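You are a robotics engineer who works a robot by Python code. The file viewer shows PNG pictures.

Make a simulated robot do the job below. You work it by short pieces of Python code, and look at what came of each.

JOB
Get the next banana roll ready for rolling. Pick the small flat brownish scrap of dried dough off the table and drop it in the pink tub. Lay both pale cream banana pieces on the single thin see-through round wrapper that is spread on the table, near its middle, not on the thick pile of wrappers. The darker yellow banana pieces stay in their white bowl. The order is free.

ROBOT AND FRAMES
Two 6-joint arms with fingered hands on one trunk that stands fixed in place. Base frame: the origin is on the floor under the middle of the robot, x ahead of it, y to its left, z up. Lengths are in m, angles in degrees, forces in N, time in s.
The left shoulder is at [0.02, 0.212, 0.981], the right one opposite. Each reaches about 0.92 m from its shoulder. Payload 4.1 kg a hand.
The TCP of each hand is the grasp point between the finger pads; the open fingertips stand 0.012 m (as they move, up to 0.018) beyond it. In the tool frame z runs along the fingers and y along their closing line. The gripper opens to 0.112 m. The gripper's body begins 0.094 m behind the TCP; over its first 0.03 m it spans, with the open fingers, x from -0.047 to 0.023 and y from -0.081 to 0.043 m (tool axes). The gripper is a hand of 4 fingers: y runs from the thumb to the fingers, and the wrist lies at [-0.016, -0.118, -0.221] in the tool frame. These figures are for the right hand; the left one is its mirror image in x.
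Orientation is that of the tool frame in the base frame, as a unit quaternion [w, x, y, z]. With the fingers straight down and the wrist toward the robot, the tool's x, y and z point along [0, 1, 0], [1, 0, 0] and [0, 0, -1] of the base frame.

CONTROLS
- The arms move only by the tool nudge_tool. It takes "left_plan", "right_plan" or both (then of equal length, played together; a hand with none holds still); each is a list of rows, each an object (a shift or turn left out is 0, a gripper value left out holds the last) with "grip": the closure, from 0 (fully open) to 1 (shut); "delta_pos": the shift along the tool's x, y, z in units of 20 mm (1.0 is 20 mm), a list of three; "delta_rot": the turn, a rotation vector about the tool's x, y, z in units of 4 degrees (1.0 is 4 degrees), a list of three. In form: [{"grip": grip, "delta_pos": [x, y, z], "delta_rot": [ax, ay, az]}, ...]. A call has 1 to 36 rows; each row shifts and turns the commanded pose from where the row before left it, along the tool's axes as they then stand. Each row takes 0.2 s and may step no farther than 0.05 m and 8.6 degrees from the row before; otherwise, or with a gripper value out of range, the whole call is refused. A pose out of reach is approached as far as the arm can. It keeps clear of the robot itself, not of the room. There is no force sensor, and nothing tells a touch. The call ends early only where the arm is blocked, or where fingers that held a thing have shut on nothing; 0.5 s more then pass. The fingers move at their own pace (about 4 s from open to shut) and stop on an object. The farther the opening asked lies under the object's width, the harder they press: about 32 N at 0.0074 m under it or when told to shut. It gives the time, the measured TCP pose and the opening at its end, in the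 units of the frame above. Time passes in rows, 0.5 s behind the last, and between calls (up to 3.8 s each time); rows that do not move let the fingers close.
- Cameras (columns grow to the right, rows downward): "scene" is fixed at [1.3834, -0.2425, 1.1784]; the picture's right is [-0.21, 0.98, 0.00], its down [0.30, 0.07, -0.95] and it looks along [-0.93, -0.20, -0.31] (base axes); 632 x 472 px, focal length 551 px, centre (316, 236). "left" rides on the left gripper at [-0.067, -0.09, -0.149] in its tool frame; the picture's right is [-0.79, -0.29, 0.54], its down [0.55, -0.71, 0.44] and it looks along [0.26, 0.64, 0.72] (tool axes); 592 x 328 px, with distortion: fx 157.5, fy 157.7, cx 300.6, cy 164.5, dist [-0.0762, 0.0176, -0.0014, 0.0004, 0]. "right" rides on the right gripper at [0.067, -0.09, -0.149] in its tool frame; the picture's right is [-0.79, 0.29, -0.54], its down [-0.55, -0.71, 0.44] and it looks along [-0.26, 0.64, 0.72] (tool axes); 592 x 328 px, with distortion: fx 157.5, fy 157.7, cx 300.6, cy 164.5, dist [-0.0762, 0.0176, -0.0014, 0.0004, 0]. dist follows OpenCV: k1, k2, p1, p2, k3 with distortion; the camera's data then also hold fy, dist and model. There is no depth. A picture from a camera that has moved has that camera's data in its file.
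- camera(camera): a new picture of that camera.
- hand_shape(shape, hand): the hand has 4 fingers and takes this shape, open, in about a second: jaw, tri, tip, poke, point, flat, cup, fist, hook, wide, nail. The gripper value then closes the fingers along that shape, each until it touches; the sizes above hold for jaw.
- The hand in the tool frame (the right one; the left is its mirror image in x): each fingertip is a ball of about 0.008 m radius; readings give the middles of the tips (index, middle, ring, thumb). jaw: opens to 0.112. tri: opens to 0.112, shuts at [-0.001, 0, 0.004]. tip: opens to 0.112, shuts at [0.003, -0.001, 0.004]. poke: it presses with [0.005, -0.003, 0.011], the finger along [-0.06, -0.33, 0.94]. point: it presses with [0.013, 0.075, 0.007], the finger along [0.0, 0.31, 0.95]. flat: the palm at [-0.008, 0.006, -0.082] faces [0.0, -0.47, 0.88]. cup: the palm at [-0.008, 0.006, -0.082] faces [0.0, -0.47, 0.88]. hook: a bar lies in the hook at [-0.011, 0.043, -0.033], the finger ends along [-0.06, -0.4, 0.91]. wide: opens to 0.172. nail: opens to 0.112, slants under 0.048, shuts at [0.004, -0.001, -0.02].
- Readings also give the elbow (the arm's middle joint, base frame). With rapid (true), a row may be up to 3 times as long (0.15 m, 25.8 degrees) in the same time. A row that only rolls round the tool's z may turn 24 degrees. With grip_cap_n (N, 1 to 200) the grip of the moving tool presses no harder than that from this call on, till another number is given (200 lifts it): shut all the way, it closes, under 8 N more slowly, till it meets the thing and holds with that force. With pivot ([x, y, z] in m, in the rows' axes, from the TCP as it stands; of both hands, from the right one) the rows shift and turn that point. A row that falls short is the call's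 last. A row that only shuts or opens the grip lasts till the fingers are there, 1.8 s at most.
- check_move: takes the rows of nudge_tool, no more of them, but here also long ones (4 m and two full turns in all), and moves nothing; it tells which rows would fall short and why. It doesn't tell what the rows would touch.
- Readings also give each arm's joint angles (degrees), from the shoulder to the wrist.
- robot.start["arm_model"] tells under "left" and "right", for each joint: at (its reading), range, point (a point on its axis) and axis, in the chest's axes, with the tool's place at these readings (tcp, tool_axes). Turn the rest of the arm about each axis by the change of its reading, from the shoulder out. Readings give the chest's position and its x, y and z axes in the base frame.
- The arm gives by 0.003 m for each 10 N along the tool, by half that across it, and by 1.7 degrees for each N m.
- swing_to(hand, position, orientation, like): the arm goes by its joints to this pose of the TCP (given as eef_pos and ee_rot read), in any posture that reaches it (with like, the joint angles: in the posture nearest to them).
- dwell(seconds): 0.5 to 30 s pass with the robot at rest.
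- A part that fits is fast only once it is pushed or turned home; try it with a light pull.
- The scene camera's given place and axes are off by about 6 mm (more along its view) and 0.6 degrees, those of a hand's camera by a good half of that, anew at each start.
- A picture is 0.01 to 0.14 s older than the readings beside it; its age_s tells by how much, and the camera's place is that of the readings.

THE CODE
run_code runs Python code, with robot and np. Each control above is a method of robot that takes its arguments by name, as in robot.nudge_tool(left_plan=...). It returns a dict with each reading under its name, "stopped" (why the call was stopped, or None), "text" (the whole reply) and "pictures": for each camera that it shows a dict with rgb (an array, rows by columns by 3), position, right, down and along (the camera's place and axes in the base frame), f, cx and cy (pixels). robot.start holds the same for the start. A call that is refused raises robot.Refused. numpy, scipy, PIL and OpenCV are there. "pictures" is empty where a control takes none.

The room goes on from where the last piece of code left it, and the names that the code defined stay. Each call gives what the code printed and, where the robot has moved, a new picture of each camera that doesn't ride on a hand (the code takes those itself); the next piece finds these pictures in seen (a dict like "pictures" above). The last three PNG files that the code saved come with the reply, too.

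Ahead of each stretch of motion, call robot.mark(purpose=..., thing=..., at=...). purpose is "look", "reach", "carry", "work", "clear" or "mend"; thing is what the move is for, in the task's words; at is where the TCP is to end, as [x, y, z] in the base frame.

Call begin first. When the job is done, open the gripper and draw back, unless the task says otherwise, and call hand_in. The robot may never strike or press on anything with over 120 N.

Request:
begin()

```text
The code runs in /workdir/runs/start0.
time_s: 0.0
left_eef_pos: [0.461, -0.0468, 1.0902]
left_ee_rot: [0.0, 0.863, 0.505, 0.0]
left_grip_width: 0.1118
left_shape: jaw
left_fingertips: [[-0.0116, 0.0628, 0.0035], [0.0116, 0.0637, 0.0035], [0.034, 0.0647, -0.0002], [-0.0002, -0.0639, 0.0025]]
left_joint angles: [-46.3, 21.6, 0.0, 99.9, -35.2, 40.8, 34.8]
left_elbow: [0.1349, 0.2109, 1.3358]
right_eef_pos: [0.4271, -0.4869, 1.145]
right_ee_rot: [0.0, 0.863, 0.505, 0.0]
right_grip_width: 0.1115
right_shape: jaw
right_fingertips: [[0.0123, 0.0635, 0.0036], [-0.0105, 0.0639, 0.0034], [-0.034, 0.0643, 0.0002], [-0.0009, -0.0638, 0.0015]]
right_joint angles: [6.7, -2.2, 0.0, 93.3, -37.3, 53.3, 29.7]
right_elbow: [0.0391, -0.3417, 1.331]
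chest position: [-0.0004, -0.0002, 0.9789]
chest axes: [[1.0, 0.0, 0.0], [0.0, 1.0, 0.0], [0.0, 0.0, 1.0]]
at 0 s; pictures: scene
```

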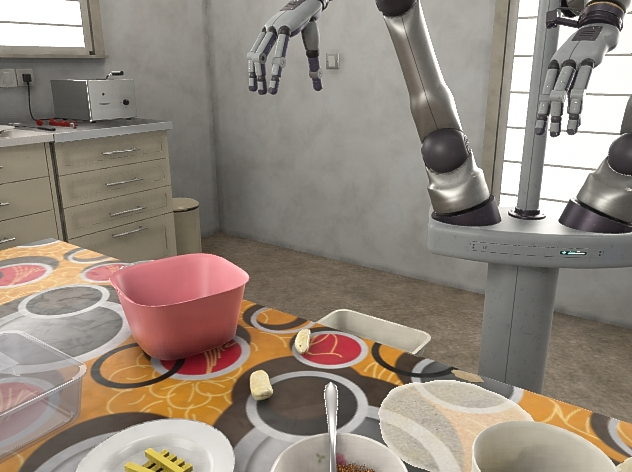

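```python
from PIL import Image
import json
print(robot.start.keys())
print(robot.start['text'])
print(robot.start['arm_model'])
P={}
for c in ['scene','left','right']:
    r=robot.camera(camera=c)
    p=r['pictures'][c]; P[c]=p
    print(c,{k:v for k,v in p.items() if k!='rgb'})
    im=Image.fromarray(p['rgb']); im.resize((im.width*2,im.height*2),Image.LANCZOS).save(c+'0.png')
```

```text
dict_keys(['stopped', 'text', 'time_s', 'left_eef_pos', 'left_ee_rot', 'left_grip_width', 'left_shape', 'left_fingertips', 'left_joint angles', 'left_elbow', 'right_eef_pos', 'right_ee_rot', 'right_grip_width', 'right_shape', 'right_fingertips', 'right_joint angles', 'right_elbow', 'chest position', 'chest axes', 'pictures', 'arm_model'])
time_s: 0.0
left_eef_pos: [0.461, -0.0468, 1.0902]
left_ee_rot: [0.0, 0.863, 0.505, 0.0]
left_grip_width: 0.1118
left_shape: jaw
left_fingertips: [[-0.0116, 0.0628, 0.0035], [0.0116, 0.0637, 0.0035], [0.034, 0.0647, -0.0002], [-0.0002, -0.0639, 0.0025]]
left_joint angles: [-46.3, 21.6, 0.0, 99.9, -35.2, 40.8, 34.8]
left_elbow: [0.1349, 0.2109, 1.3358]
right_eef_pos: [0.4271, -0.4869, 1.145]
right_ee_rot: [0.0, 0.863, 0.505, 0.0]
right_grip_width: 0.1115
right_shape: jaw
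right_fingertips: [[0.0123, 0.0635, 0.0036], [-0.0105, 0.0639, 0.0034], [-0.034, 0.0643, 0.0002], [-0.0009, -0.0638, 0.0015]]
right_joint angles: [6.7, -2.2, 0.0, 93.3, -37.3, 53.3, 29.7]
right_elbow: [0.0391, -0.3417, 1.331]
chest position: [-0.0004, -0.0002, 0.9789]
chest axes: [[1.0, 0.0, 0.0], [0.0, 1.0, 0.0], [0.0, 0.0, 1.0]]
{'left': {'at': [-46.31, 21.65, 0.0, 99.95, -35.22, 40.84, 34.75], 'range': [[-129.0, 129.0], [-84.0, 118.0], [0.0, 0.0], [2.0, 147.0], [-164.0, 164.0], [-115.0, 115.0], [-172.0, 172.0]], 'point': [[0.02, 0.1566, -0.1514], [0.02, 0.2119, 0.0], [0.0485, 0.2195, 0.1077], [0.1382, 0.2097, 0.3548], [0.2042, 0.1393, 0.3634], [0.3665, 0.0254, 0.3312], [0.4033, 0.0047, 0.2753]], 'axis': [[0.0, 0.3429, 0.9394], [0.7231, 0.6488, -0.2368], [0.0, 0.0, 0.0], [0.7231, 0.6488, -0.2368], [-0.5883, 0.7583, 0.2809], [0.7995, 0.4933, 0.3429], [-0.5246, 0.2949, 0.7987]], 'slides': [False, False, False, False, False, False, False], 'tcp': [0.4615, -0.0469, 0.1098], 'tool_axes': [[0.4899, 0.8718, -0.0001], [0.8718, -0.4899, -0.0001], [-0.0001, -0.0001, -1.0]]}, 'right': {'at': [6.69, -2.2, 0.0, 93.33, -37.31, 53.28, 29.68], 'range': [[-129.0, 129.0], [-84.0, 118.0], [0.0, 0.0], [2.0, 147.0], [-164.0, 164.0], [-115.0, 115.0], [-172.0, 172.0]], 'point': [[0.02, -0.1566, -0.1514], [0.02, -0.2119, 0.0], [0.0157, -0.2497, 0.105], [0.0418, -0.3423, 0.3498], [0.1318, -0.3641, 0.3787], [0.3163, -0.4432, 0.3861], [0.353, -0.4639, 0.3302]], 'axis': [[0.0, 0.3429, -0.9394], [0.1166, 0.933, 0.3406], [0.0, 0.0, 0.0], [0.1166, 0.933, 0.3406], [0.993, -0.1027, -0.0585], [0.0809, 0.9512, -0.2979], [0.5246, -0.2948, -0.7987]], 'slides': [False, False, False, False, False, False, False], 'tcp': [0.4274, -0.4867, 0.1648], 'tool_axes': [[0.4899, 0.8718, 0.0], [0.8718, -0.4899, -0.0001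], [0.0, 0.0001, -1.0]]}}
scene {'position': array([ 1.3834, -0.2425,  1.1784]), 'right': array([-0.2127,  0.9771,  0.    ]), 'down': array([ 0.3032,  0.066 , -0.9507]), 'along': array([-0.9289, -0.2022, -0.3103]), 'f': 550.7, 'cx': 316.0, 'cy': 236.0, 'age_s': 0.03}
left {'position': array([ 0.3501, -0.0607,  1.24  ]), 'right': array([-0.6382, -0.5502, -0.5384]), 'down': array([-0.3493,  0.8303, -0.4345]), 'along': array([ 0.6861, -0.0893, -0.722 ]), 'f': 157.5, 'cx': 300.6, 'cy': 164.5, 'fy': 157.7, 'dist': array([-0.0762,  0.0176, -0.0014,  0.0004,  0.    ]), 'model': 'radial', 'age_s': 0.033}
right {'position': array([ 0.3814, -0.3851,  1.2941]), 'right': array([-0.1389, -0.8311,  0.5385]), 'down': array([-0.8899, -0.1339, -0.4362]), 'along': array([ 0.4346, -0.5397, -0.7209]), 'f': 157.5, 'cx': 300.6, 'cy': 164.5, 'fy': 157.7, 'dist': array([-0.0762,  0.0176, -0.0014,  0.0004,  0.    ]), 'model': 'radial', 'age_s': 0.032}
at 0 s; pictures: scene0.png, left0.png, right0.png
```

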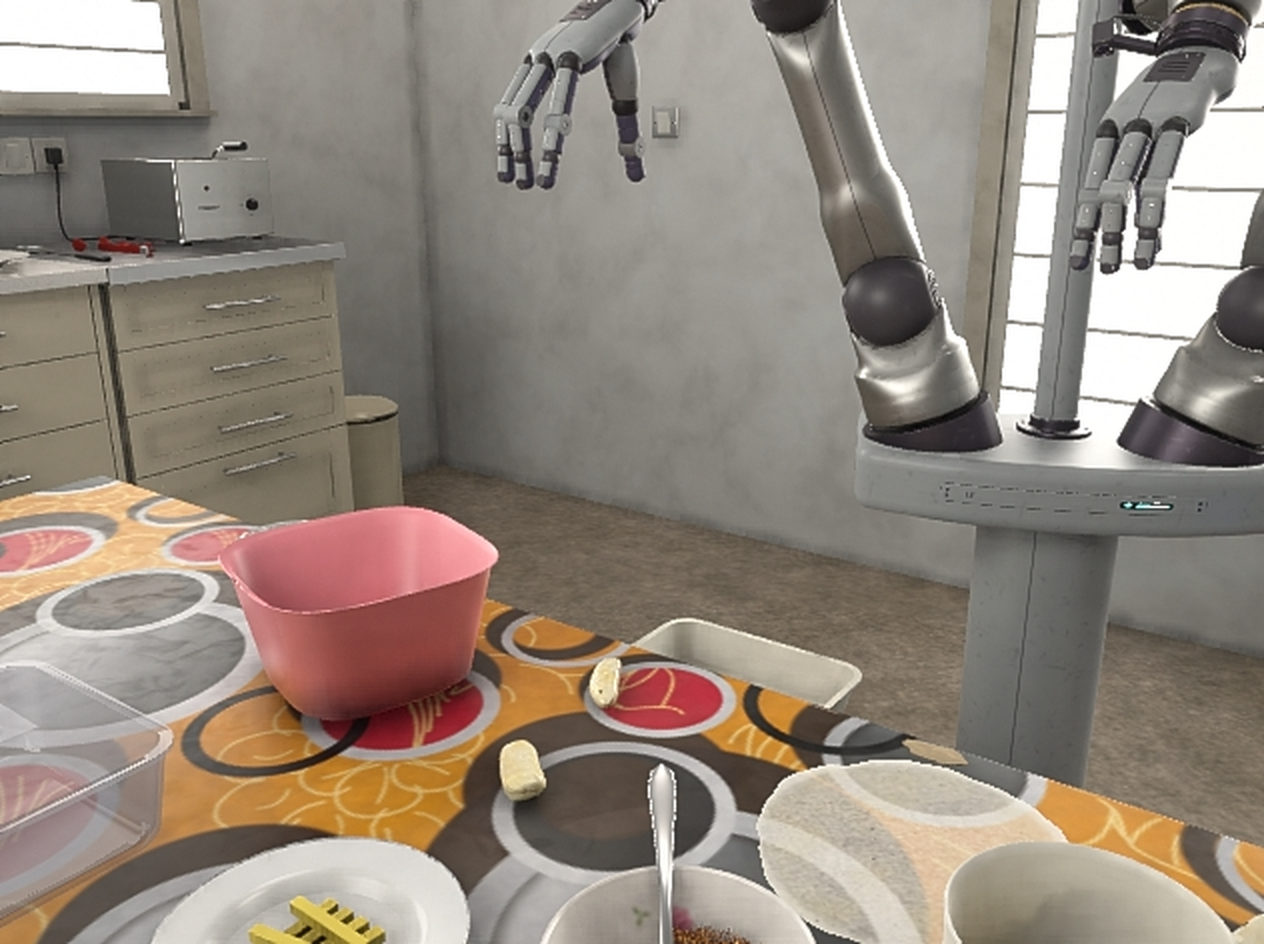

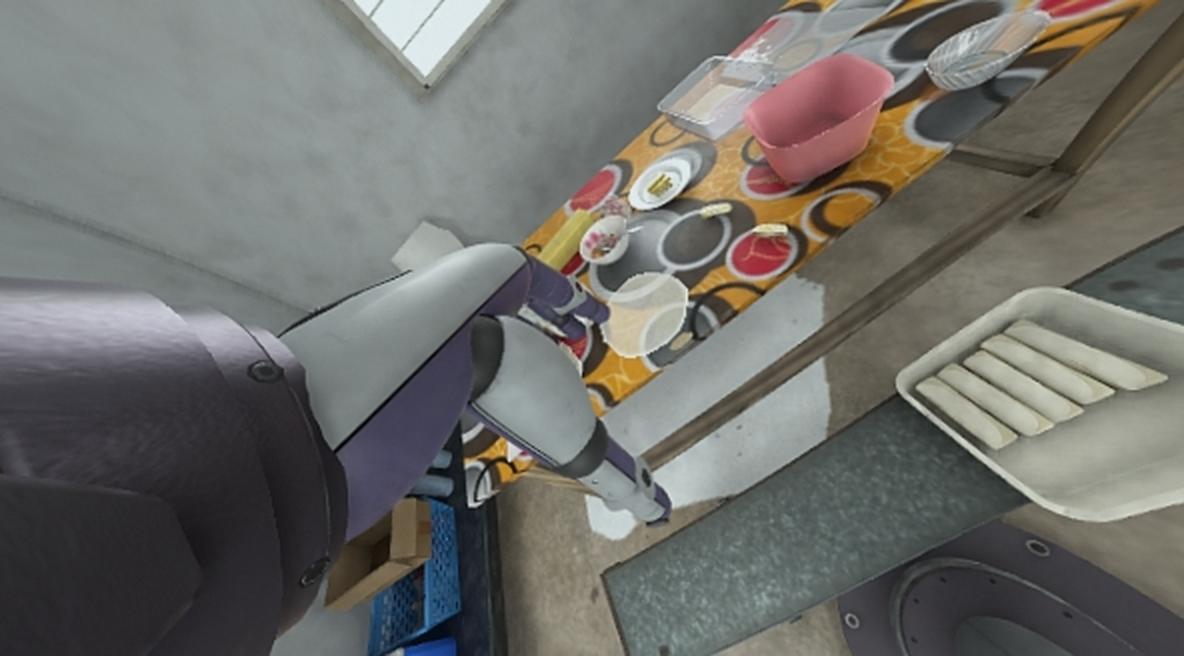

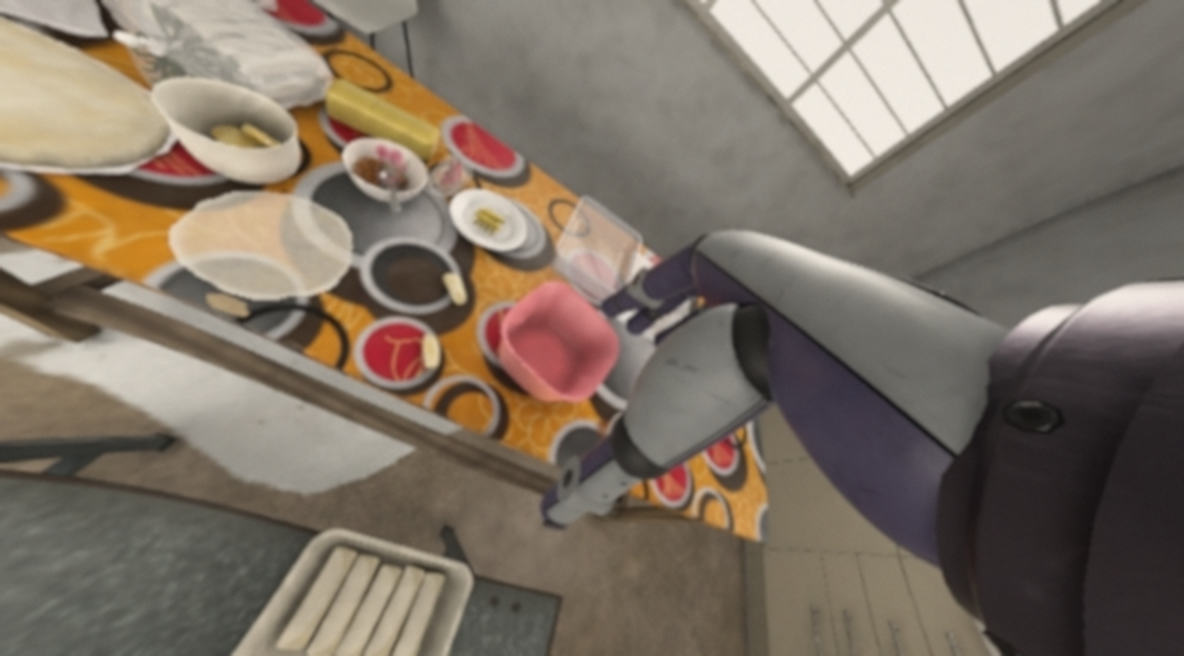

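```python
import cv2
from PIL import ImageDraw
def crop(p,box,s,name,grid=10):
    im=Image.fromarray(p['rgb']).crop(box); im=im.resize((im.width*s,im.height*s),Image.BICUBIC)
    d=ImageDraw.Draw(im)
    if grid:
        for x in range((box[0]//grid+1)*grid,box[2],grid):
            X=(x-box[0]+.5)*s; d.line([X,0,X,8],fill=(0,255,255)); d.text((X+2,8),str(x),fill=(0,255,255))
        for y in range((box[1]//grid+1)*grid,box[3],grid):
            Y=(y-box[1]+.5)*s; d.line([0,Y,8,Y],fill=(0,255,255)); d.text((10,Y-4),str(y),fill=(0,255,255))
    im.save(name)
def ray(p,u,v):
    if 'dist' in p:
        K=np.array([[p['f'],0,p['cx']],[0,p['fy'],p['cy']],[0,0,1.]])
        xy=cv2.undistortPointsIter(np.array([[[u,v]]],float),K,np.array(p['dist']),None,None,(3,100,1e-9))[0,0]
    else: xy=np.array([(u-p['cx'])/p['f'],(v-p['cy'])/p['f']])
    d=xy[0]*p['right']+xy[1]*p['down']+p['along']
    return np.array(p['position']),d/np.linalg.norm(d)
def proj(p,X):
    X=np.atleast_2d(X)-p['position']
    c=np.stack([X@p['right'],X@p['down'],X@p['along']],1)
    if 'dist' in p:
        K=np.array([[p['f'],0,p['cx']],[0,p['fy'],p['cy']],[0,0,1.]])
        return cv2.projectPoints(c,np.zeros(3),np.zeros(3),K,np.array(p['dist']))[0][:,0]
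    return c[:,:2]/c[:,2:]*p['f']+[p['cx'],p['cy']]
def tri(obs):
    A=np.zeros((3,3));b=np.zeros(3);R=[]
    for p,u,v in obs:
        o,d=ray(p,u,v);M=np.eye(3)-np.outer(d,d);A+=M;b+=M@o;R.append((o,M))
    X=np.linalg.solve(A,b)
    return X,[round(float(np.linalg.norm(M@(X-o))),4) for o,M in R]
def onz(p,u,v,z):
    o,d=ray(p,u,v);return o+d*(z-o[2])/d[2]
crop(P['scene'],(230,310,550,472),5,'a.png',20)
crop(P['left'],(290,20,460,200),7,'b.png')
crop(P['right'],(70,70,320,220),6,'c.png')
```

```text
at 0 s; pictures: a.png, b.png, c.png
```

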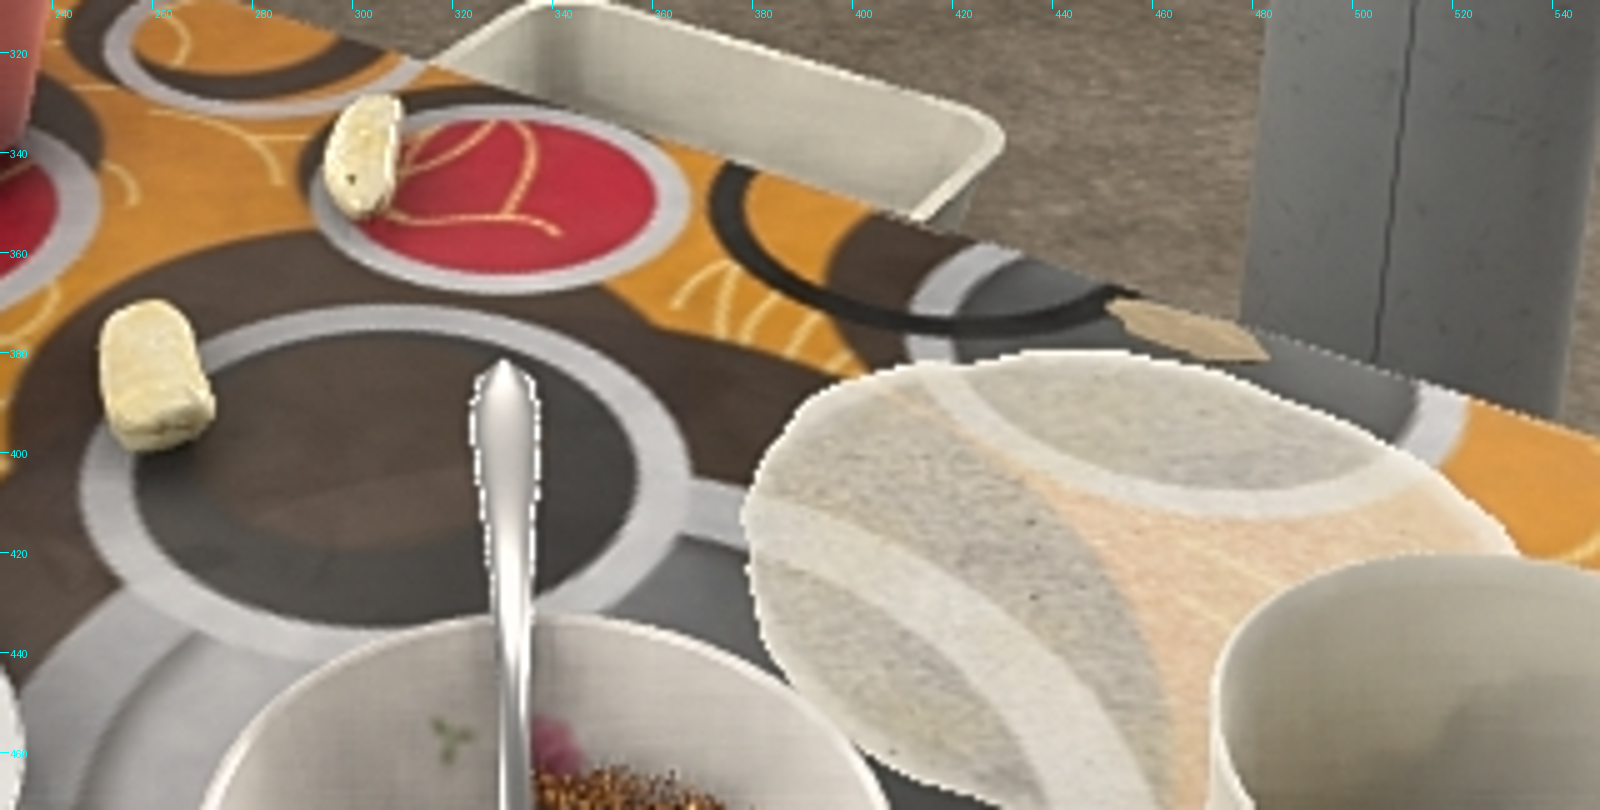

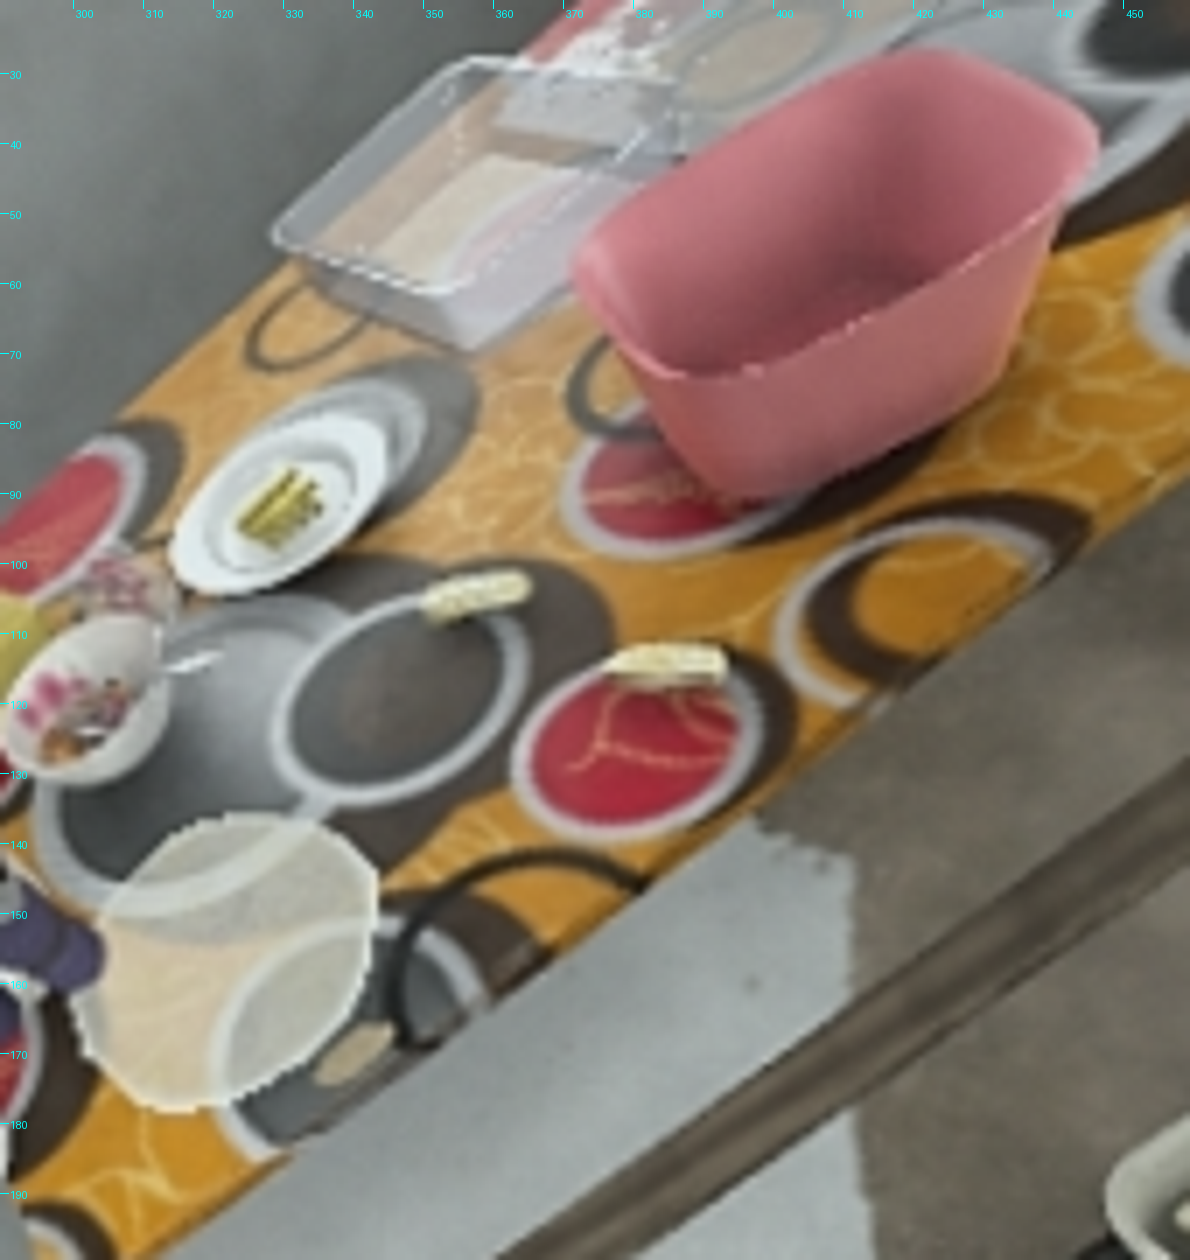

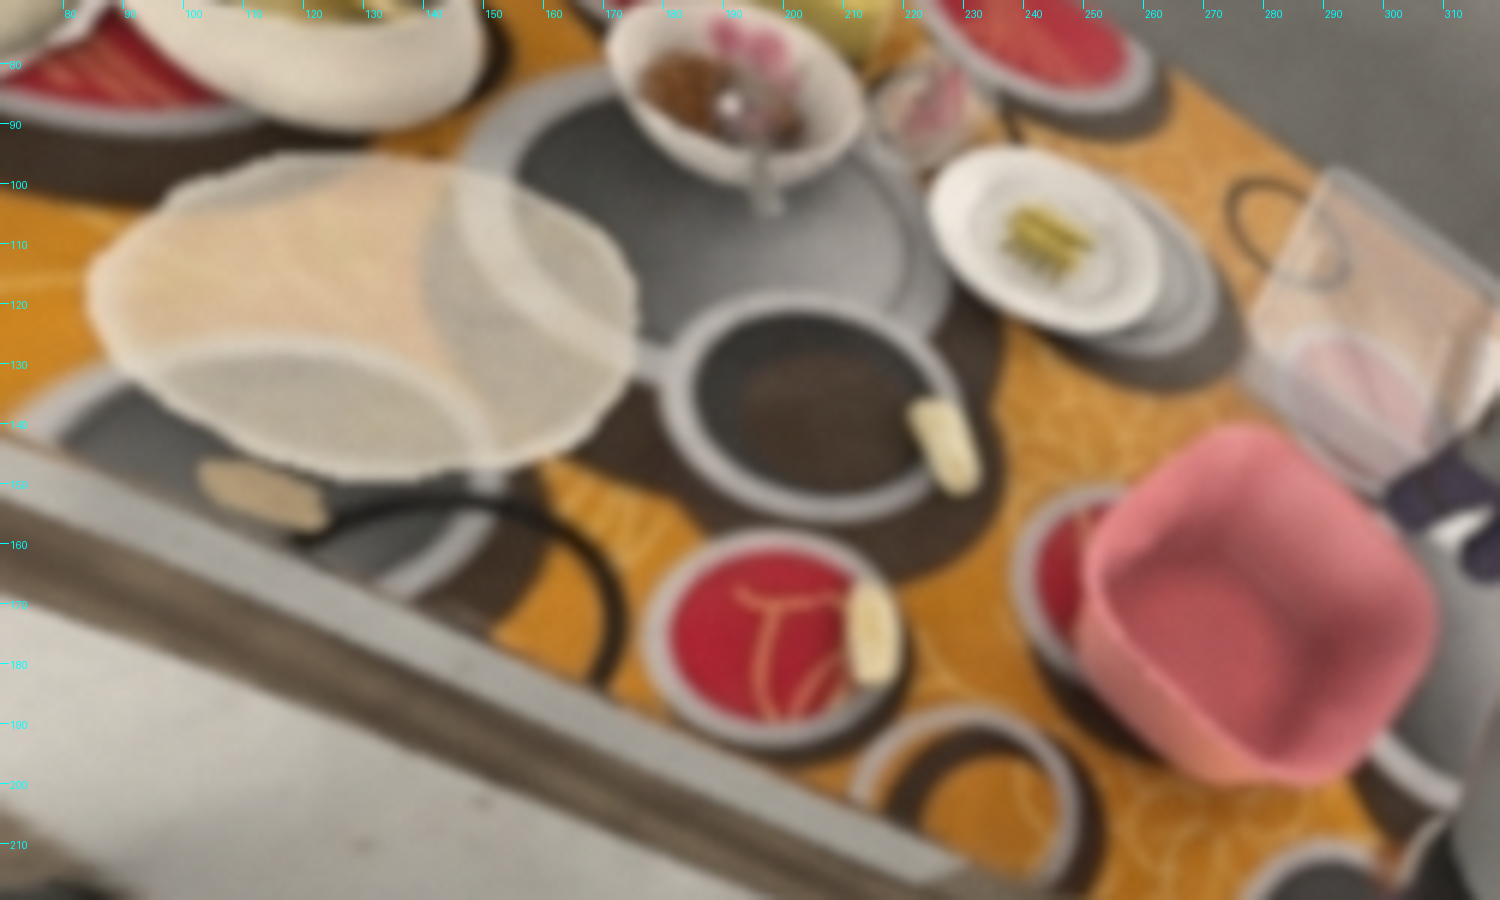

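```python
def S(x,y): return (P['scene'],230+x/5-.5,310+y/5-.5)
def L(x,y): return (P['left'],290+x/7-.5,20+y/7-.5)
def Rr(x,y): return (P['right'],70+x/6-.5,70+y/6-.5)
pts={'scrap':[S(1188,329),L(355,1055),Rr(263,495)],
'banA':[S(364,155),L(668,665),Rr(872,633)],
'banB':[S(155,375),L(477,595),Rr(946,445)],
'junction':[S(508,216),L(598,748),Rr(775,605)],
'lineend':[S(558,234),L(568,770),Rr(738,592)],
'redcenter':[S(503,193),L(636,745),Rr(773,637)],
'greycenter':[S(386,470),L(401,698),Rr(812,402)],
'spoon':[S(505,365),L(222,655),Rr(770,213)],
}
for k,o in pts.items():
    print(k,*tri(o)); print('     ',tri(o[:2])[0].round(4),tri(o[1:])[0].round(4),tri(o[::2])[0].round(4))
```

```text
scrap [ 0.65156414 -0.17285862  0.73802166] [0.0039, 0.0067, 0.0087]
      [ 0.6471 -0.1756  0.733 ] [ 0.6457 -0.1719  0.7489] [ 0.657 -0.172  0.741]
banA [ 0.61133822 -0.43314568  0.74284674] [0.0016, 0.0074, 0.0069]
      [ 0.606  -0.4362  0.7392] [ 0.6067 -0.4297  0.7527] [ 0.6175 -0.4308  0.7444]
banB [ 0.74506142 -0.46318997  0.74296377] [0.0032, 0.0082, 0.0074]
      [ 0.7394 -0.4657  0.7386] [ 0.7383 -0.4605  0.7529] [ 0.7518 -0.4601  0.7451]
junction [ 0.62607878 -0.38251956  0.73431244] [0.001, 0.0068, 0.0067]
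      [ 0.6209 -0.3848  0.7307] [ 0.6228 -0.3806  0.7409] [ 0.6319 -0.3808  0.7366]
lineend [ 0.63303336 -0.36471986  0.73437764] [0.0016, 0.0058, 0.0059]
      [ 0.6291 -0.3674  0.7312] [ 0.6284 -0.3621  0.7435] [ 0.6378 -0.3629  0.7358]
redcenter [ 0.60803714 -0.38663723  0.73333314] [0.0025, 0.0077, 0.0078]
      [ 0.6033 -0.3908  0.7293] [ 0.601  -0.3819  0.7483] [ 0.6141 -0.3839  0.7343]
greycenter [ 0.76217554 -0.3886259   0.73389448] [0.0026, 0.0105, 0.0109]
      [ 0.7555 -0.3936  0.7275] [ 0.7501 -0.3832  0.75  ] [ 0.7709 -0.3852  0.7377]
spoon [ 0.83039432 -0.34626428  0.81436797] [0.0011, 0.0079, 0.0079]
      [ 0.824  -0.3473  0.8098] [ 0.828  -0.3461  0.8169] [ 0.8374 -0.3444  0.8182]
at 0 s; pictures: none, as the robot has not moved
```

```python
def top(p,z,xr=(0.5,1.05),yr=(-0.8,0.1),res=0.001,name=None,grid=0.05):
    xs=np.arange(xr[1],xr[0],-res); ys=np.arange(yr[1],yr[0],-res)
    Y,X=np.meshgrid(ys,xs)
    uv=proj(p,np.stack([X.ravel(),Y.ravel(),np.full(X.size,z)],1)).reshape(X.shape+(2,)).astype(np.float32)
    im=cv2.remap(p['rgb'],uv[...,0],uv[...,1],cv2.INTER_CUBIC)
    if name:
        I=Image.fromarray(im); d=ImageDraw.Draw(I)
        for x in np.arange(np.ceil(xr[0]/grid)*grid,xr[1],grid):
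            r=(xr[1]-x)/res; d.text((2,r),'%.2f'%x,fill=(0,255,255))
            for y in np.arange(np.ceil(yr[0]/grid)*grid,yr[1],grid):
                c=(yr[1]-y)/res; d.line([c-3,r,c+3,r],fill=(0,255,255)); d.line([c,r-3,c,r+3],fill=(0,255,255))
        for y in np.arange(np.ceil(yr[0]/grid)*grid,yr[1],grid):
            d.text(((yr[1]-y)/res,2),'%.2f'%y,fill=(0,255,255))
        I.save(name)
    return im
for c in P: top(P[c],0.735,name='t_'+c+'.png',res=0.0007)
```

```text
at 0 s; pictures: t_scene.png, t_left.png, t_right.png
```

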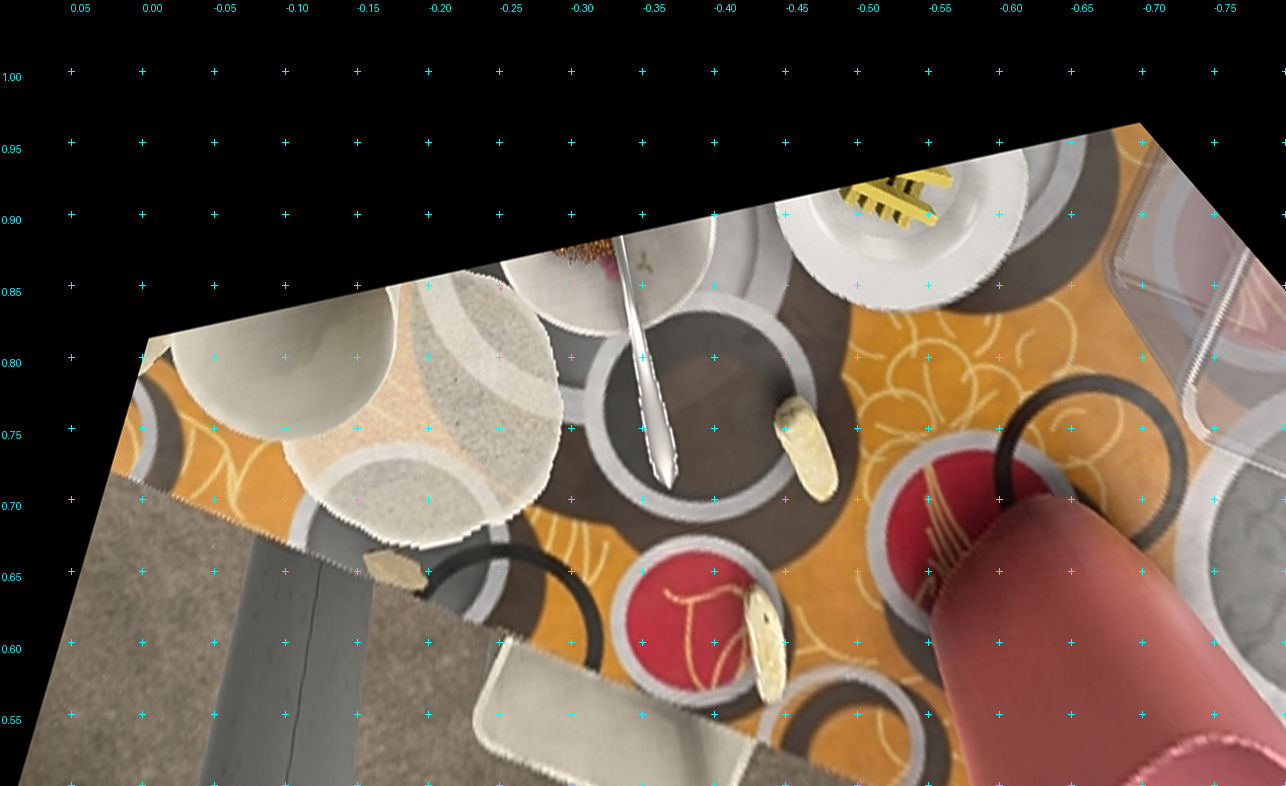

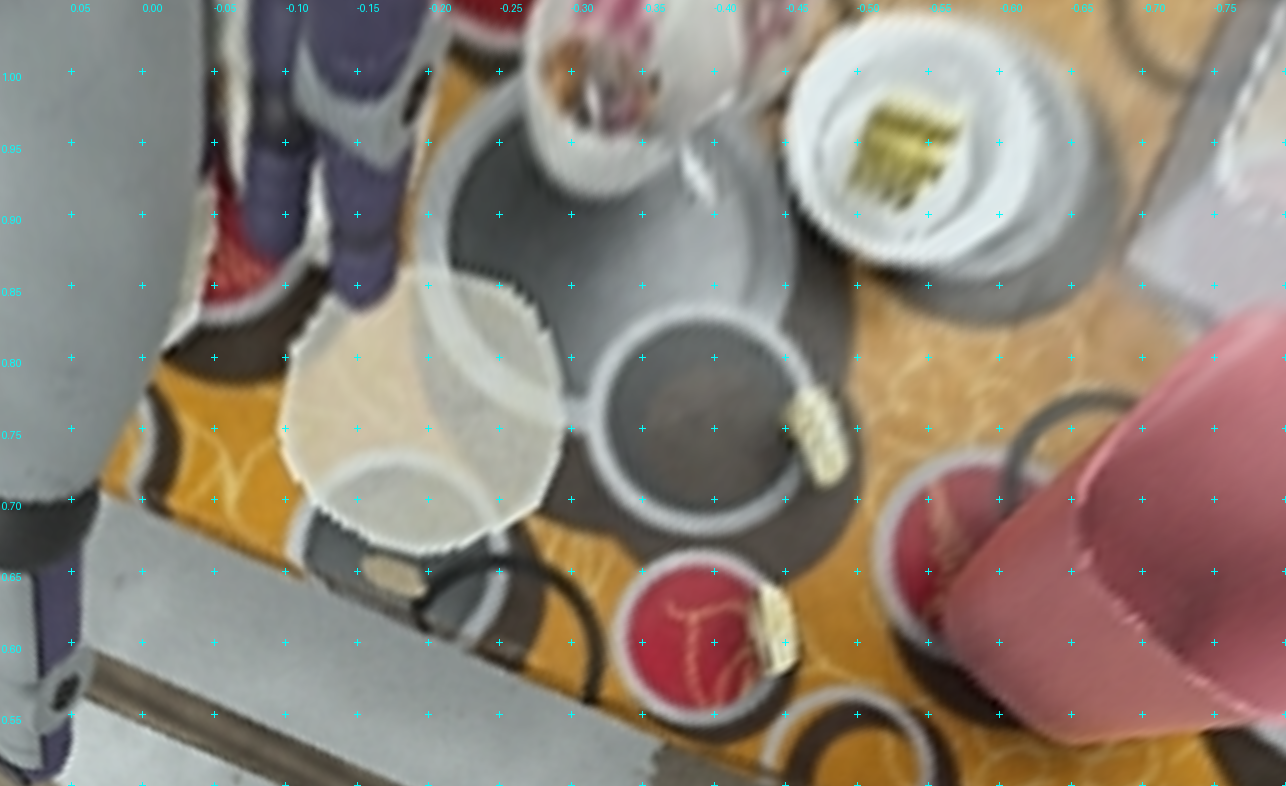

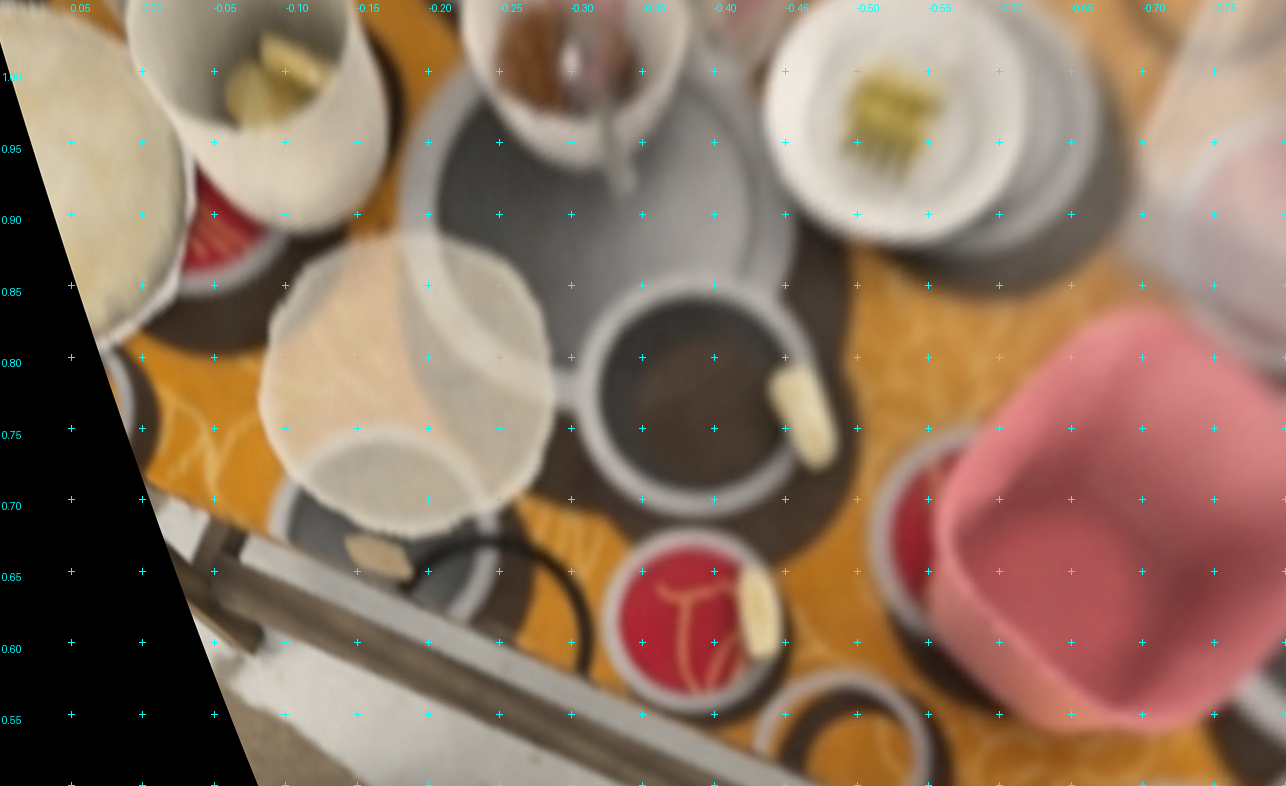

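```python
from scipy.spatial.transform import Rotation as Rot
def q2R(q): return Rot.from_quat([q[1],q[2],q[3],q[0]]).as_matrix()
def pose(r,h='right'): return np.array(r[h+'_eef_pos']),q2R(r[h+'_ee_rot'])
def tips(r,h):
    p,R=pose(r,h); return p+np.array(r[h+'_fingertips'])@R.T
def ov(p,box,s,balls,rad=0.008):
    im=Image.fromarray(p['rgb']).crop(box); im=im.resize((im.width*s,im.height*s),Image.BICUBIC); d=ImageDraw.Draw(im)
    for X in balls:
        v=X-p['position']; v/=np.linalg.norm(v); a=np.cross(v,[0,0,1.]); a/=np.linalg.norm(a); b=np.cross(v,a)
        t=np.linspace(0,2*np.pi,40); uv=proj(p,X+rad*(np.outer(np.cos(t),a)+np.outer(np.sin(t),b)))
        d.line([tuple((q-box[:2]+.5)*s) for q in uv],fill=(0,255,0))
    return im
r0=robot.start
a=ov(P['scene'],(235,50,335,110),10,tips(r0,'right')); b=ov(P['scene'],(515,90,615,150),10,tips(r0,'left'))
I=Image.new('RGB',(1000,1200)); I.paste(a,(0,0)); I.paste(b,(0,600)); I.save('a.png')
ov(P['right'],(250,120,390,280),7,tips(r0,'right')).save('b.png')
ov(P['left'],(230,120,370,280),7,tips(r0,'left')).save('c.png')
print(r['text'])
```

```text
taken
at 0 s; pictures: a.png, b.png, c.png
```

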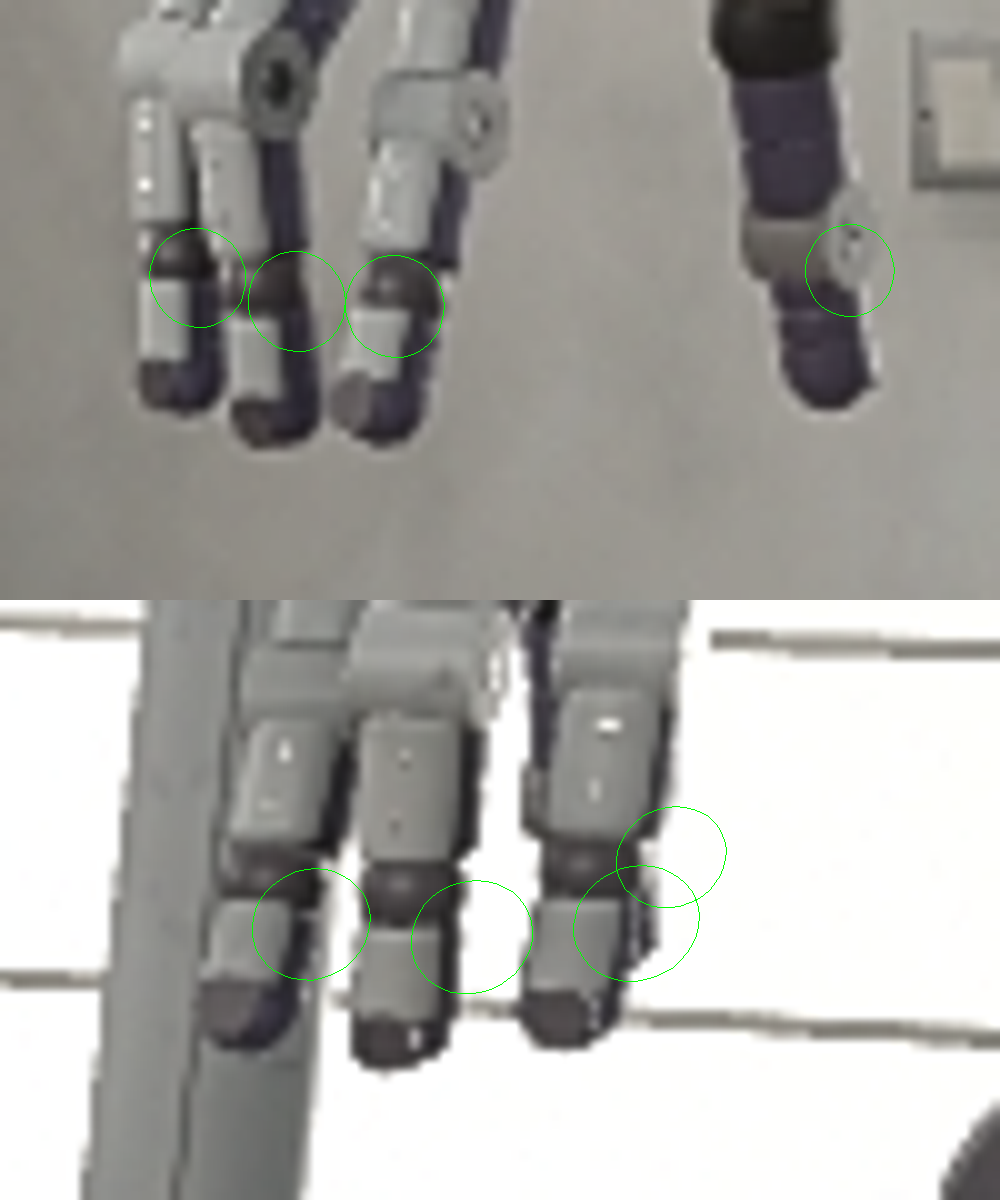

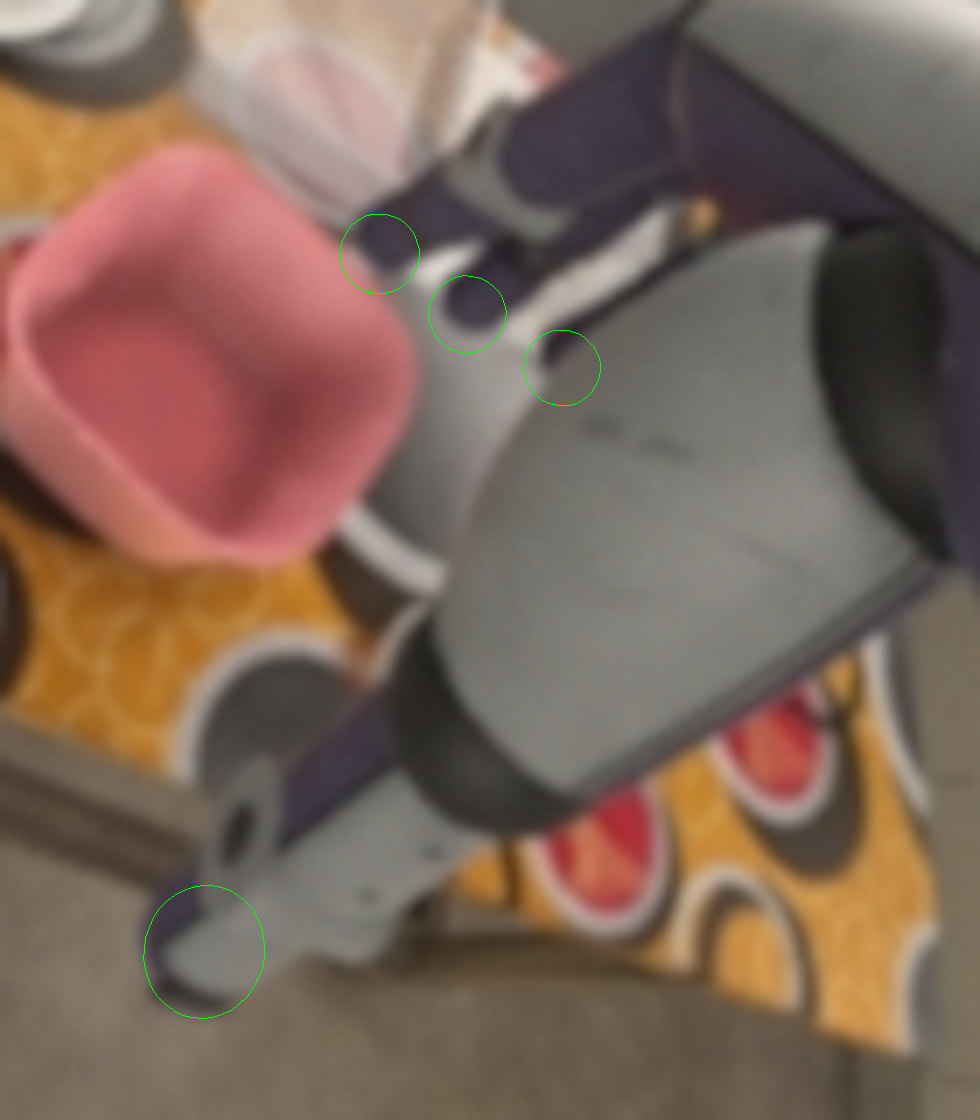

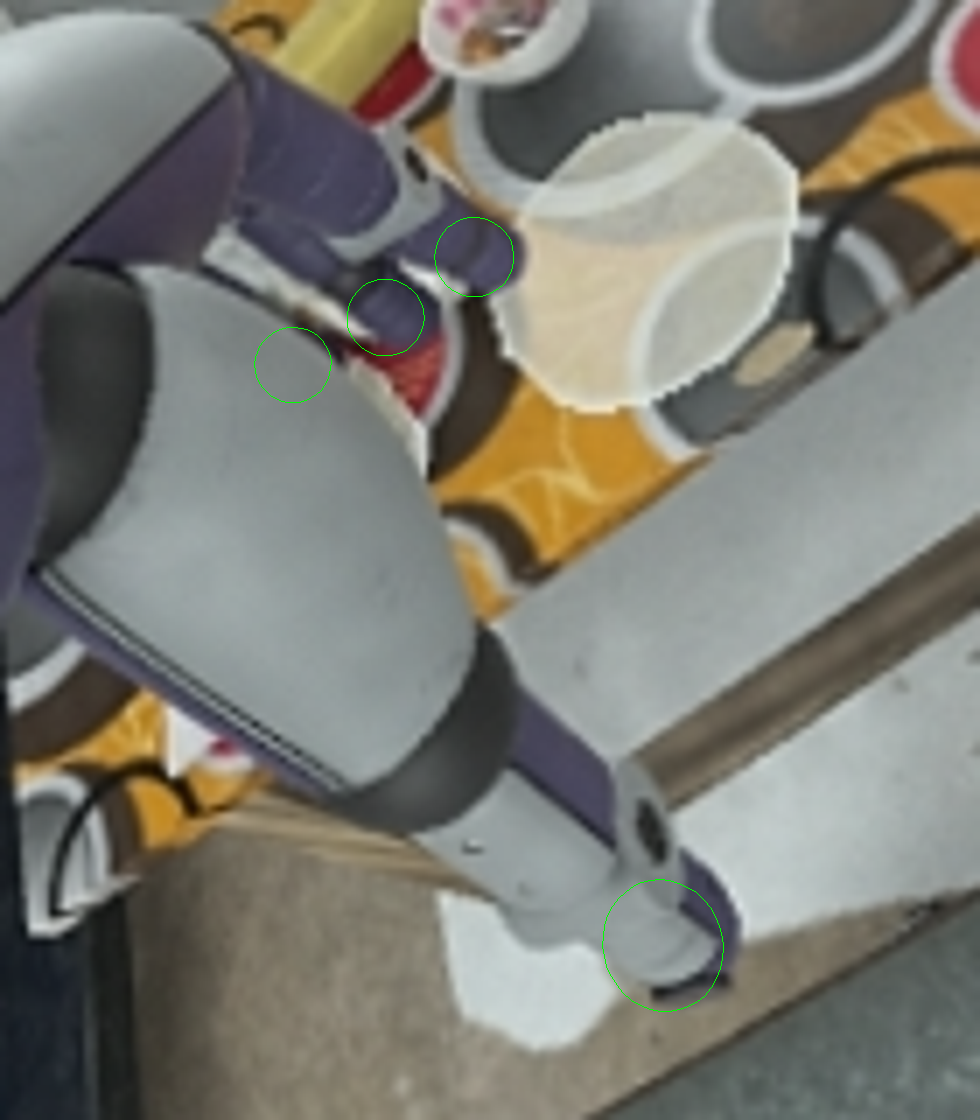

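```python
from scipy.optimize import least_squares
def corr(p,e):
    q=dict(p); A=np.stack([p['right'],p['down'],p['along']],1)
    U,_,V=np.linalg.svd(A); A=U@V
    q['position']=p['position']+A@e[:3]
    B=A@Rot.from_rotvec(e[3:6]).as_matrix()
    q['right'],q['down'],q['along']=B.T
    if len(e)>6:
        q['f']=p['f']*(1+e[6])
        if 'fy' in p: q['fy']=p['fy']*(1+e[6])
    return q
for c in P: P[c]['cam']=c
# fingertip observations (bottom point of ball, for the scene)
FT=[]
tr=tips(r0,'right'); tl=tips(r0,'left')
dn=np.array([0,0,-0.008])
for X,(x,y) in zip(tr,[(381,445),(275,448),(182,415),(826,410)]): FT.append((P['scene'],X+dn,235+x/10-.5,50+y/10-.5,0.7))
for X,(x,y) in zip(tl,[(249,450),(399,471),(567,450)]): FT.append((P['scene'],X+dn,515+x/10-.5,90+y/10-.5,0.7))
for X,(x,y) in zip(tr[[0,1,3]],[(391,233),(478,298),(202,945)]): FT.append((P['right'],X,250+x/7-.5,120+y/7-.5,1.2))
for X,(x,y) in zip(tl[[0,1,3]],[(485,256),(401,316),(681,940)]): FT.append((P['left'],X,230+x/7-.5,120+y/7-.5,1.2))
E={c:np.zeros(7) for c in P}; ZT=0.735
def match(pa,pb,x,y,z,half=0.03,srch=0.025,res=0.001,blur=2.0):
    ca=corr(pa,E[pa['cam']]); cb=corr(pb,E[pb['cam']])
    def patch(c,h):
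        n=int(round(h/res)); g=np.arange(-n,n+1)*res
        Y,X=np.meshgrid(y+g,x+g); W=np.stack([X.ravel(),Y.ravel(),np.full(X.size,z)],1)
        if (((W-c['position'])@c['along'])/np.linalg.norm(W-c['position'],axis=1)).min()<0.35: return None
        uv=proj(c,W).reshape(X.shape+(2,)).astype(np.float32)
        H,Wd=c['rgb'].shape[:2]
        if uv.min()<0 or uv[...,0].max()>Wd-1 or uv[...,1].max()>H-1: return None
        im=cv2.remap(c['rgb'],uv[...,0],uv[...,1],cv2.INTER_CUBIC).astype(np.float32)
        return cv2.GaussianBlur(im,(0,0),blur)
    A=patch(ca,half);B=patch(cb,half+srch)
    if A is None or B is None: return None
    M=cv2.matchTemplate(B,A,cv2.TM_CCOEFF_NORMED); i,j=np.unravel_index(M.argmax(),M.shape)
    if min(i,j)<1 or max(i,j)>M.shape[0]-2: return None
    g=np.array([M[i+1,j]-M[i-1,j],M[i,j+1]-M[i,j-1]])/2
    h12=(M[i+1,j+1]+M[i-1,j-1]-M[i+1,j-1]-M[i-1,j+1])/4
    Hs=np.array([[M[i+1,j]+M[i-1,j]-2*M[i,j],h12],[h12,M[i,j+1]+M[i,j-1]-2*M[i,j]]])
    ev=np.linalg.eigvalsh(-Hs)
    if ev[0]<=1e-6: return None
    d=(np.array([i,j])-np.linalg.solve(Hs,g)-(M.shape[0]-1)/2)*res
    return dict(a=pa,b=pb,ua=proj(ca,[x,y,z])[0],ub=proj(cb,[x+d[0],y+d[1],z])[0],s=float(M.max()),ev=ev[0],d=d,xy=(x,y))
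cand=[(0.61,-0.37),(0.67,-0.31),(0.67,-0.25),(0.66,-0.21),(0.69,-0.12),(0.73,-0.05),(0.74,-0.2),(0.76,-0.3),(0.69,-0.38),(0.68,-0.42),(0.56,-0.49),(0.7,-0.52),(0.76,-0.6),(0.78,-0.66),(0.8,-0.48),(0.63,-0.32),(0.62,-0.51),(0.72,-0.25),(0.55,-0.53)]
MM=[]
for a,b in [('scene','left'),('scene','right'),('left','right')]:
    for x,y in cand:
        m=match(P[a],P[b],x,y,ZT,half=0.025,srch=0.028)
        if m and m['s']>0.88 and m['ev']>0.002: MM.append(m); print(a,b,x,y,round(m['s'],3),round(m['ev'],4),(m['d']*1000).round(1))
def solve(MM,FT,fs=0.002,zp=None,verbose=True):
    global E,ZT
    cams=['scene','left','right']
    sig={'scene':np.array([.005,.005,.009,.009,.009,.009,fs]),'left':np.array([.003,.003,.004,.006,.006,.006,fs])}; sig['right']=sig['left']
    def f(v):
        e={c:v[7*i:7*i+7] for i,c in enumerate(cams)}; z=v[21]; out=[]; cache={}
        def C(p):
            if id(p) not in cache: cache[id(p)]=corr(p,e[p['cam']])
            return cache[id(p)]
        for m in MM:
            out+=list((onz(C(m['a']),*m['ua'],z)-onz(C(m['b']),*m['ub'],z))[:2]/m.get('sig',0.0012))
        for p,X,u,vv,s in FT: out+=list((proj(C(p),X)[0]-[u,vv])/s)
        for c in cams: out+=list(e[c]/sig[c])
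        if zp: out.append((z-zp[0])/zp[1])
        return np.array(out)
    s=least_squares(f,np.r_[np.concatenate([E[c] for c in cams]),ZT],loss='soft_l1',x_scale=0.005,f_scale=1.5)
    E={c:s.x[7*i:7*i+7] for i,c in enumerate(cams)}; ZT=s.x[21]
    sd=np.sqrt(np.diag(np.linalg.inv(s.jac.T@s.jac)))
    if verbose:
        for c in cams: print(c,(E[c][:3]*1000).round(1),np.degrees(E[c][3:6]).round(2),E[c][6].round(4))
        n=2*len(MM); print('ZT',ZT,sd[21],'rms',np.sqrt((s.fun[:n]**2).mean()),'ft',s.fun[n:n+2*len(FT)].round(1))
    return s
s=solve(MM,FT,fs=0.01)
s=solve(MM,FT)
```

```text
scene left 0.61 -0.37 0.919 0.0201 [-11.2  -2.3]
scene left 0.67 -0.31 0.981 0.0044 [-8. -1.]
scene left 0.67 -0.25 0.985 0.0085 [-6.9  0.6]
scene left 0.66 -0.21 0.985 0.0033 [-5.1 -0.5]
scene left 0.69 -0.12 0.956 0.0069 [-3.5  1.1]
scene left 0.74 -0.2 0.98 0.0029 [-4.7  0.4]
scene left 0.76 -0.3 0.979 0.0071 [-6.  -0.7]
scene left 0.69 -0.38 0.946 0.0026 [-9.2 -2.9]
scene left 0.68 -0.42 0.984 0.0052 [-9.8 -2.1]
scene left 0.56 -0.49 0.99 0.0038 [-15.2  -4.3]
scene left 0.76 -0.6 0.963 0.0042 [-10.3  -6. ]
scene left 0.78 -0.66 0.899 0.0022 [-12.3  -3.4]
scene left 0.63 -0.32 0.978 0.0052 [-9.3 -0.9]
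scene left 0.72 -0.25 0.959 0.0164 [-5.5  0.1]
scene left 0.55 -0.53 0.975 0.0065 [-16.1  -5.5]
scene right 0.61 -0.37 0.928 0.0136 [0.8 3.5]
scene right 0.67 -0.31 0.972 0.0028 [5.8 6.5]
scene right 0.67 -0.25 0.977 0.0068 [6.8 8.4]
scene right 0.66 -0.21 0.981 0.0033 [7.8 9.8]
scene right 0.69 -0.12 0.96 0.0067 [11.5 13.4]
scene right 0.74 -0.2 0.977 0.0022 [11.8  9.7]
scene right 0.76 -0.3 0.967 0.0063 [11.   5.5]
scene right 0.69 -0.38 0.896 0.0022 [5.  2.8]
scene right 0.68 -0.42 0.947 0.0039 [3.7 2.2]
scene right 0.56 -0.49 0.981 0.0031 [-5.2  0. ]
scene right 0.63 -0.32 0.977 0.0042 [2.5 5.8]
scene right 0.72 -0.25 0.938 0.0134 [9.9 7.7]
scene right 0.55 -0.53 0.958 0.0055 [-6.2 -2. ]
left right 0.61 -0.37 0.95 0.0151 [12.1  5.2]
left right 0.67 -0.25 0.979 0.0049 [13.9  7.8]
left right 0.66 -0.21 0.985 0.0027 [13.1 10.7]
left right 0.69 -0.12 0.989 0.0066 [14.9 12.4]
left right 0.76 -0.3 0.981 0.0071 [16.7  6.4]
left right 0.68 -0.42 0.975 0.0031 [14.   4.1]
left right 0.56 -0.49 0.991 0.0021 [10.1  4.3]
left right 0.63 -0.32 0.987 0.005 [12.4  6.8]
left right 0.72 -0.25 0.963 0.0108 [17.1  8.6]
left right 0.55 -0.53 0.979 0.0046 [9.8 3.3]
scene [-0.4 -0.5 -5.6] [0.69 0.21 0.31] -0.0042
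left [-1.5  1.1  0.1] [ 0.22 -0.39 -0.13] -0.0057
right [-1.5  2.8  4.4] [-0.14  0.09 -0.48] -0.0005
ZT 0.741118295700264 0.0010757125984341986 rms 0.43062288814862626 ft [-0.7  0.5  0.7 -0.7  0.   0.6 -0.3 -0.7 -0.2  0.4  0.8 -0.8 -0.2  0.4
 -0.5  0.4 -0.3  0.1  0.3 -0.1  0.5  0.1 -0.   0.  -0.2 -0. ]
scene [-0.8 -0.6 -8.5] [0.68 0.23 0.31] -0.0004
left [-1.6  1.2 -1.7] [ 0.3  -0.4  -0.12] -0.0008
right [-1.6  3.   4.6] [-0.08  0.09 -0.41] -0.0001
ZT 0.7416367521281685 0.0009879298750281923 rms 0.43974548514768125 ft [-0.6  0.4  0.6 -0.8 -0.   0.6 -0.3 -0.8 -0.   0.4  1.  -0.7 -0.1  0.5
 -0.5  0.4 -0.3  0.1  0.4  0.   0.6  0.2  0.1  0.2 -0.2 -0.4]
at 0 s; pictures: none, as the robot has not moved
```

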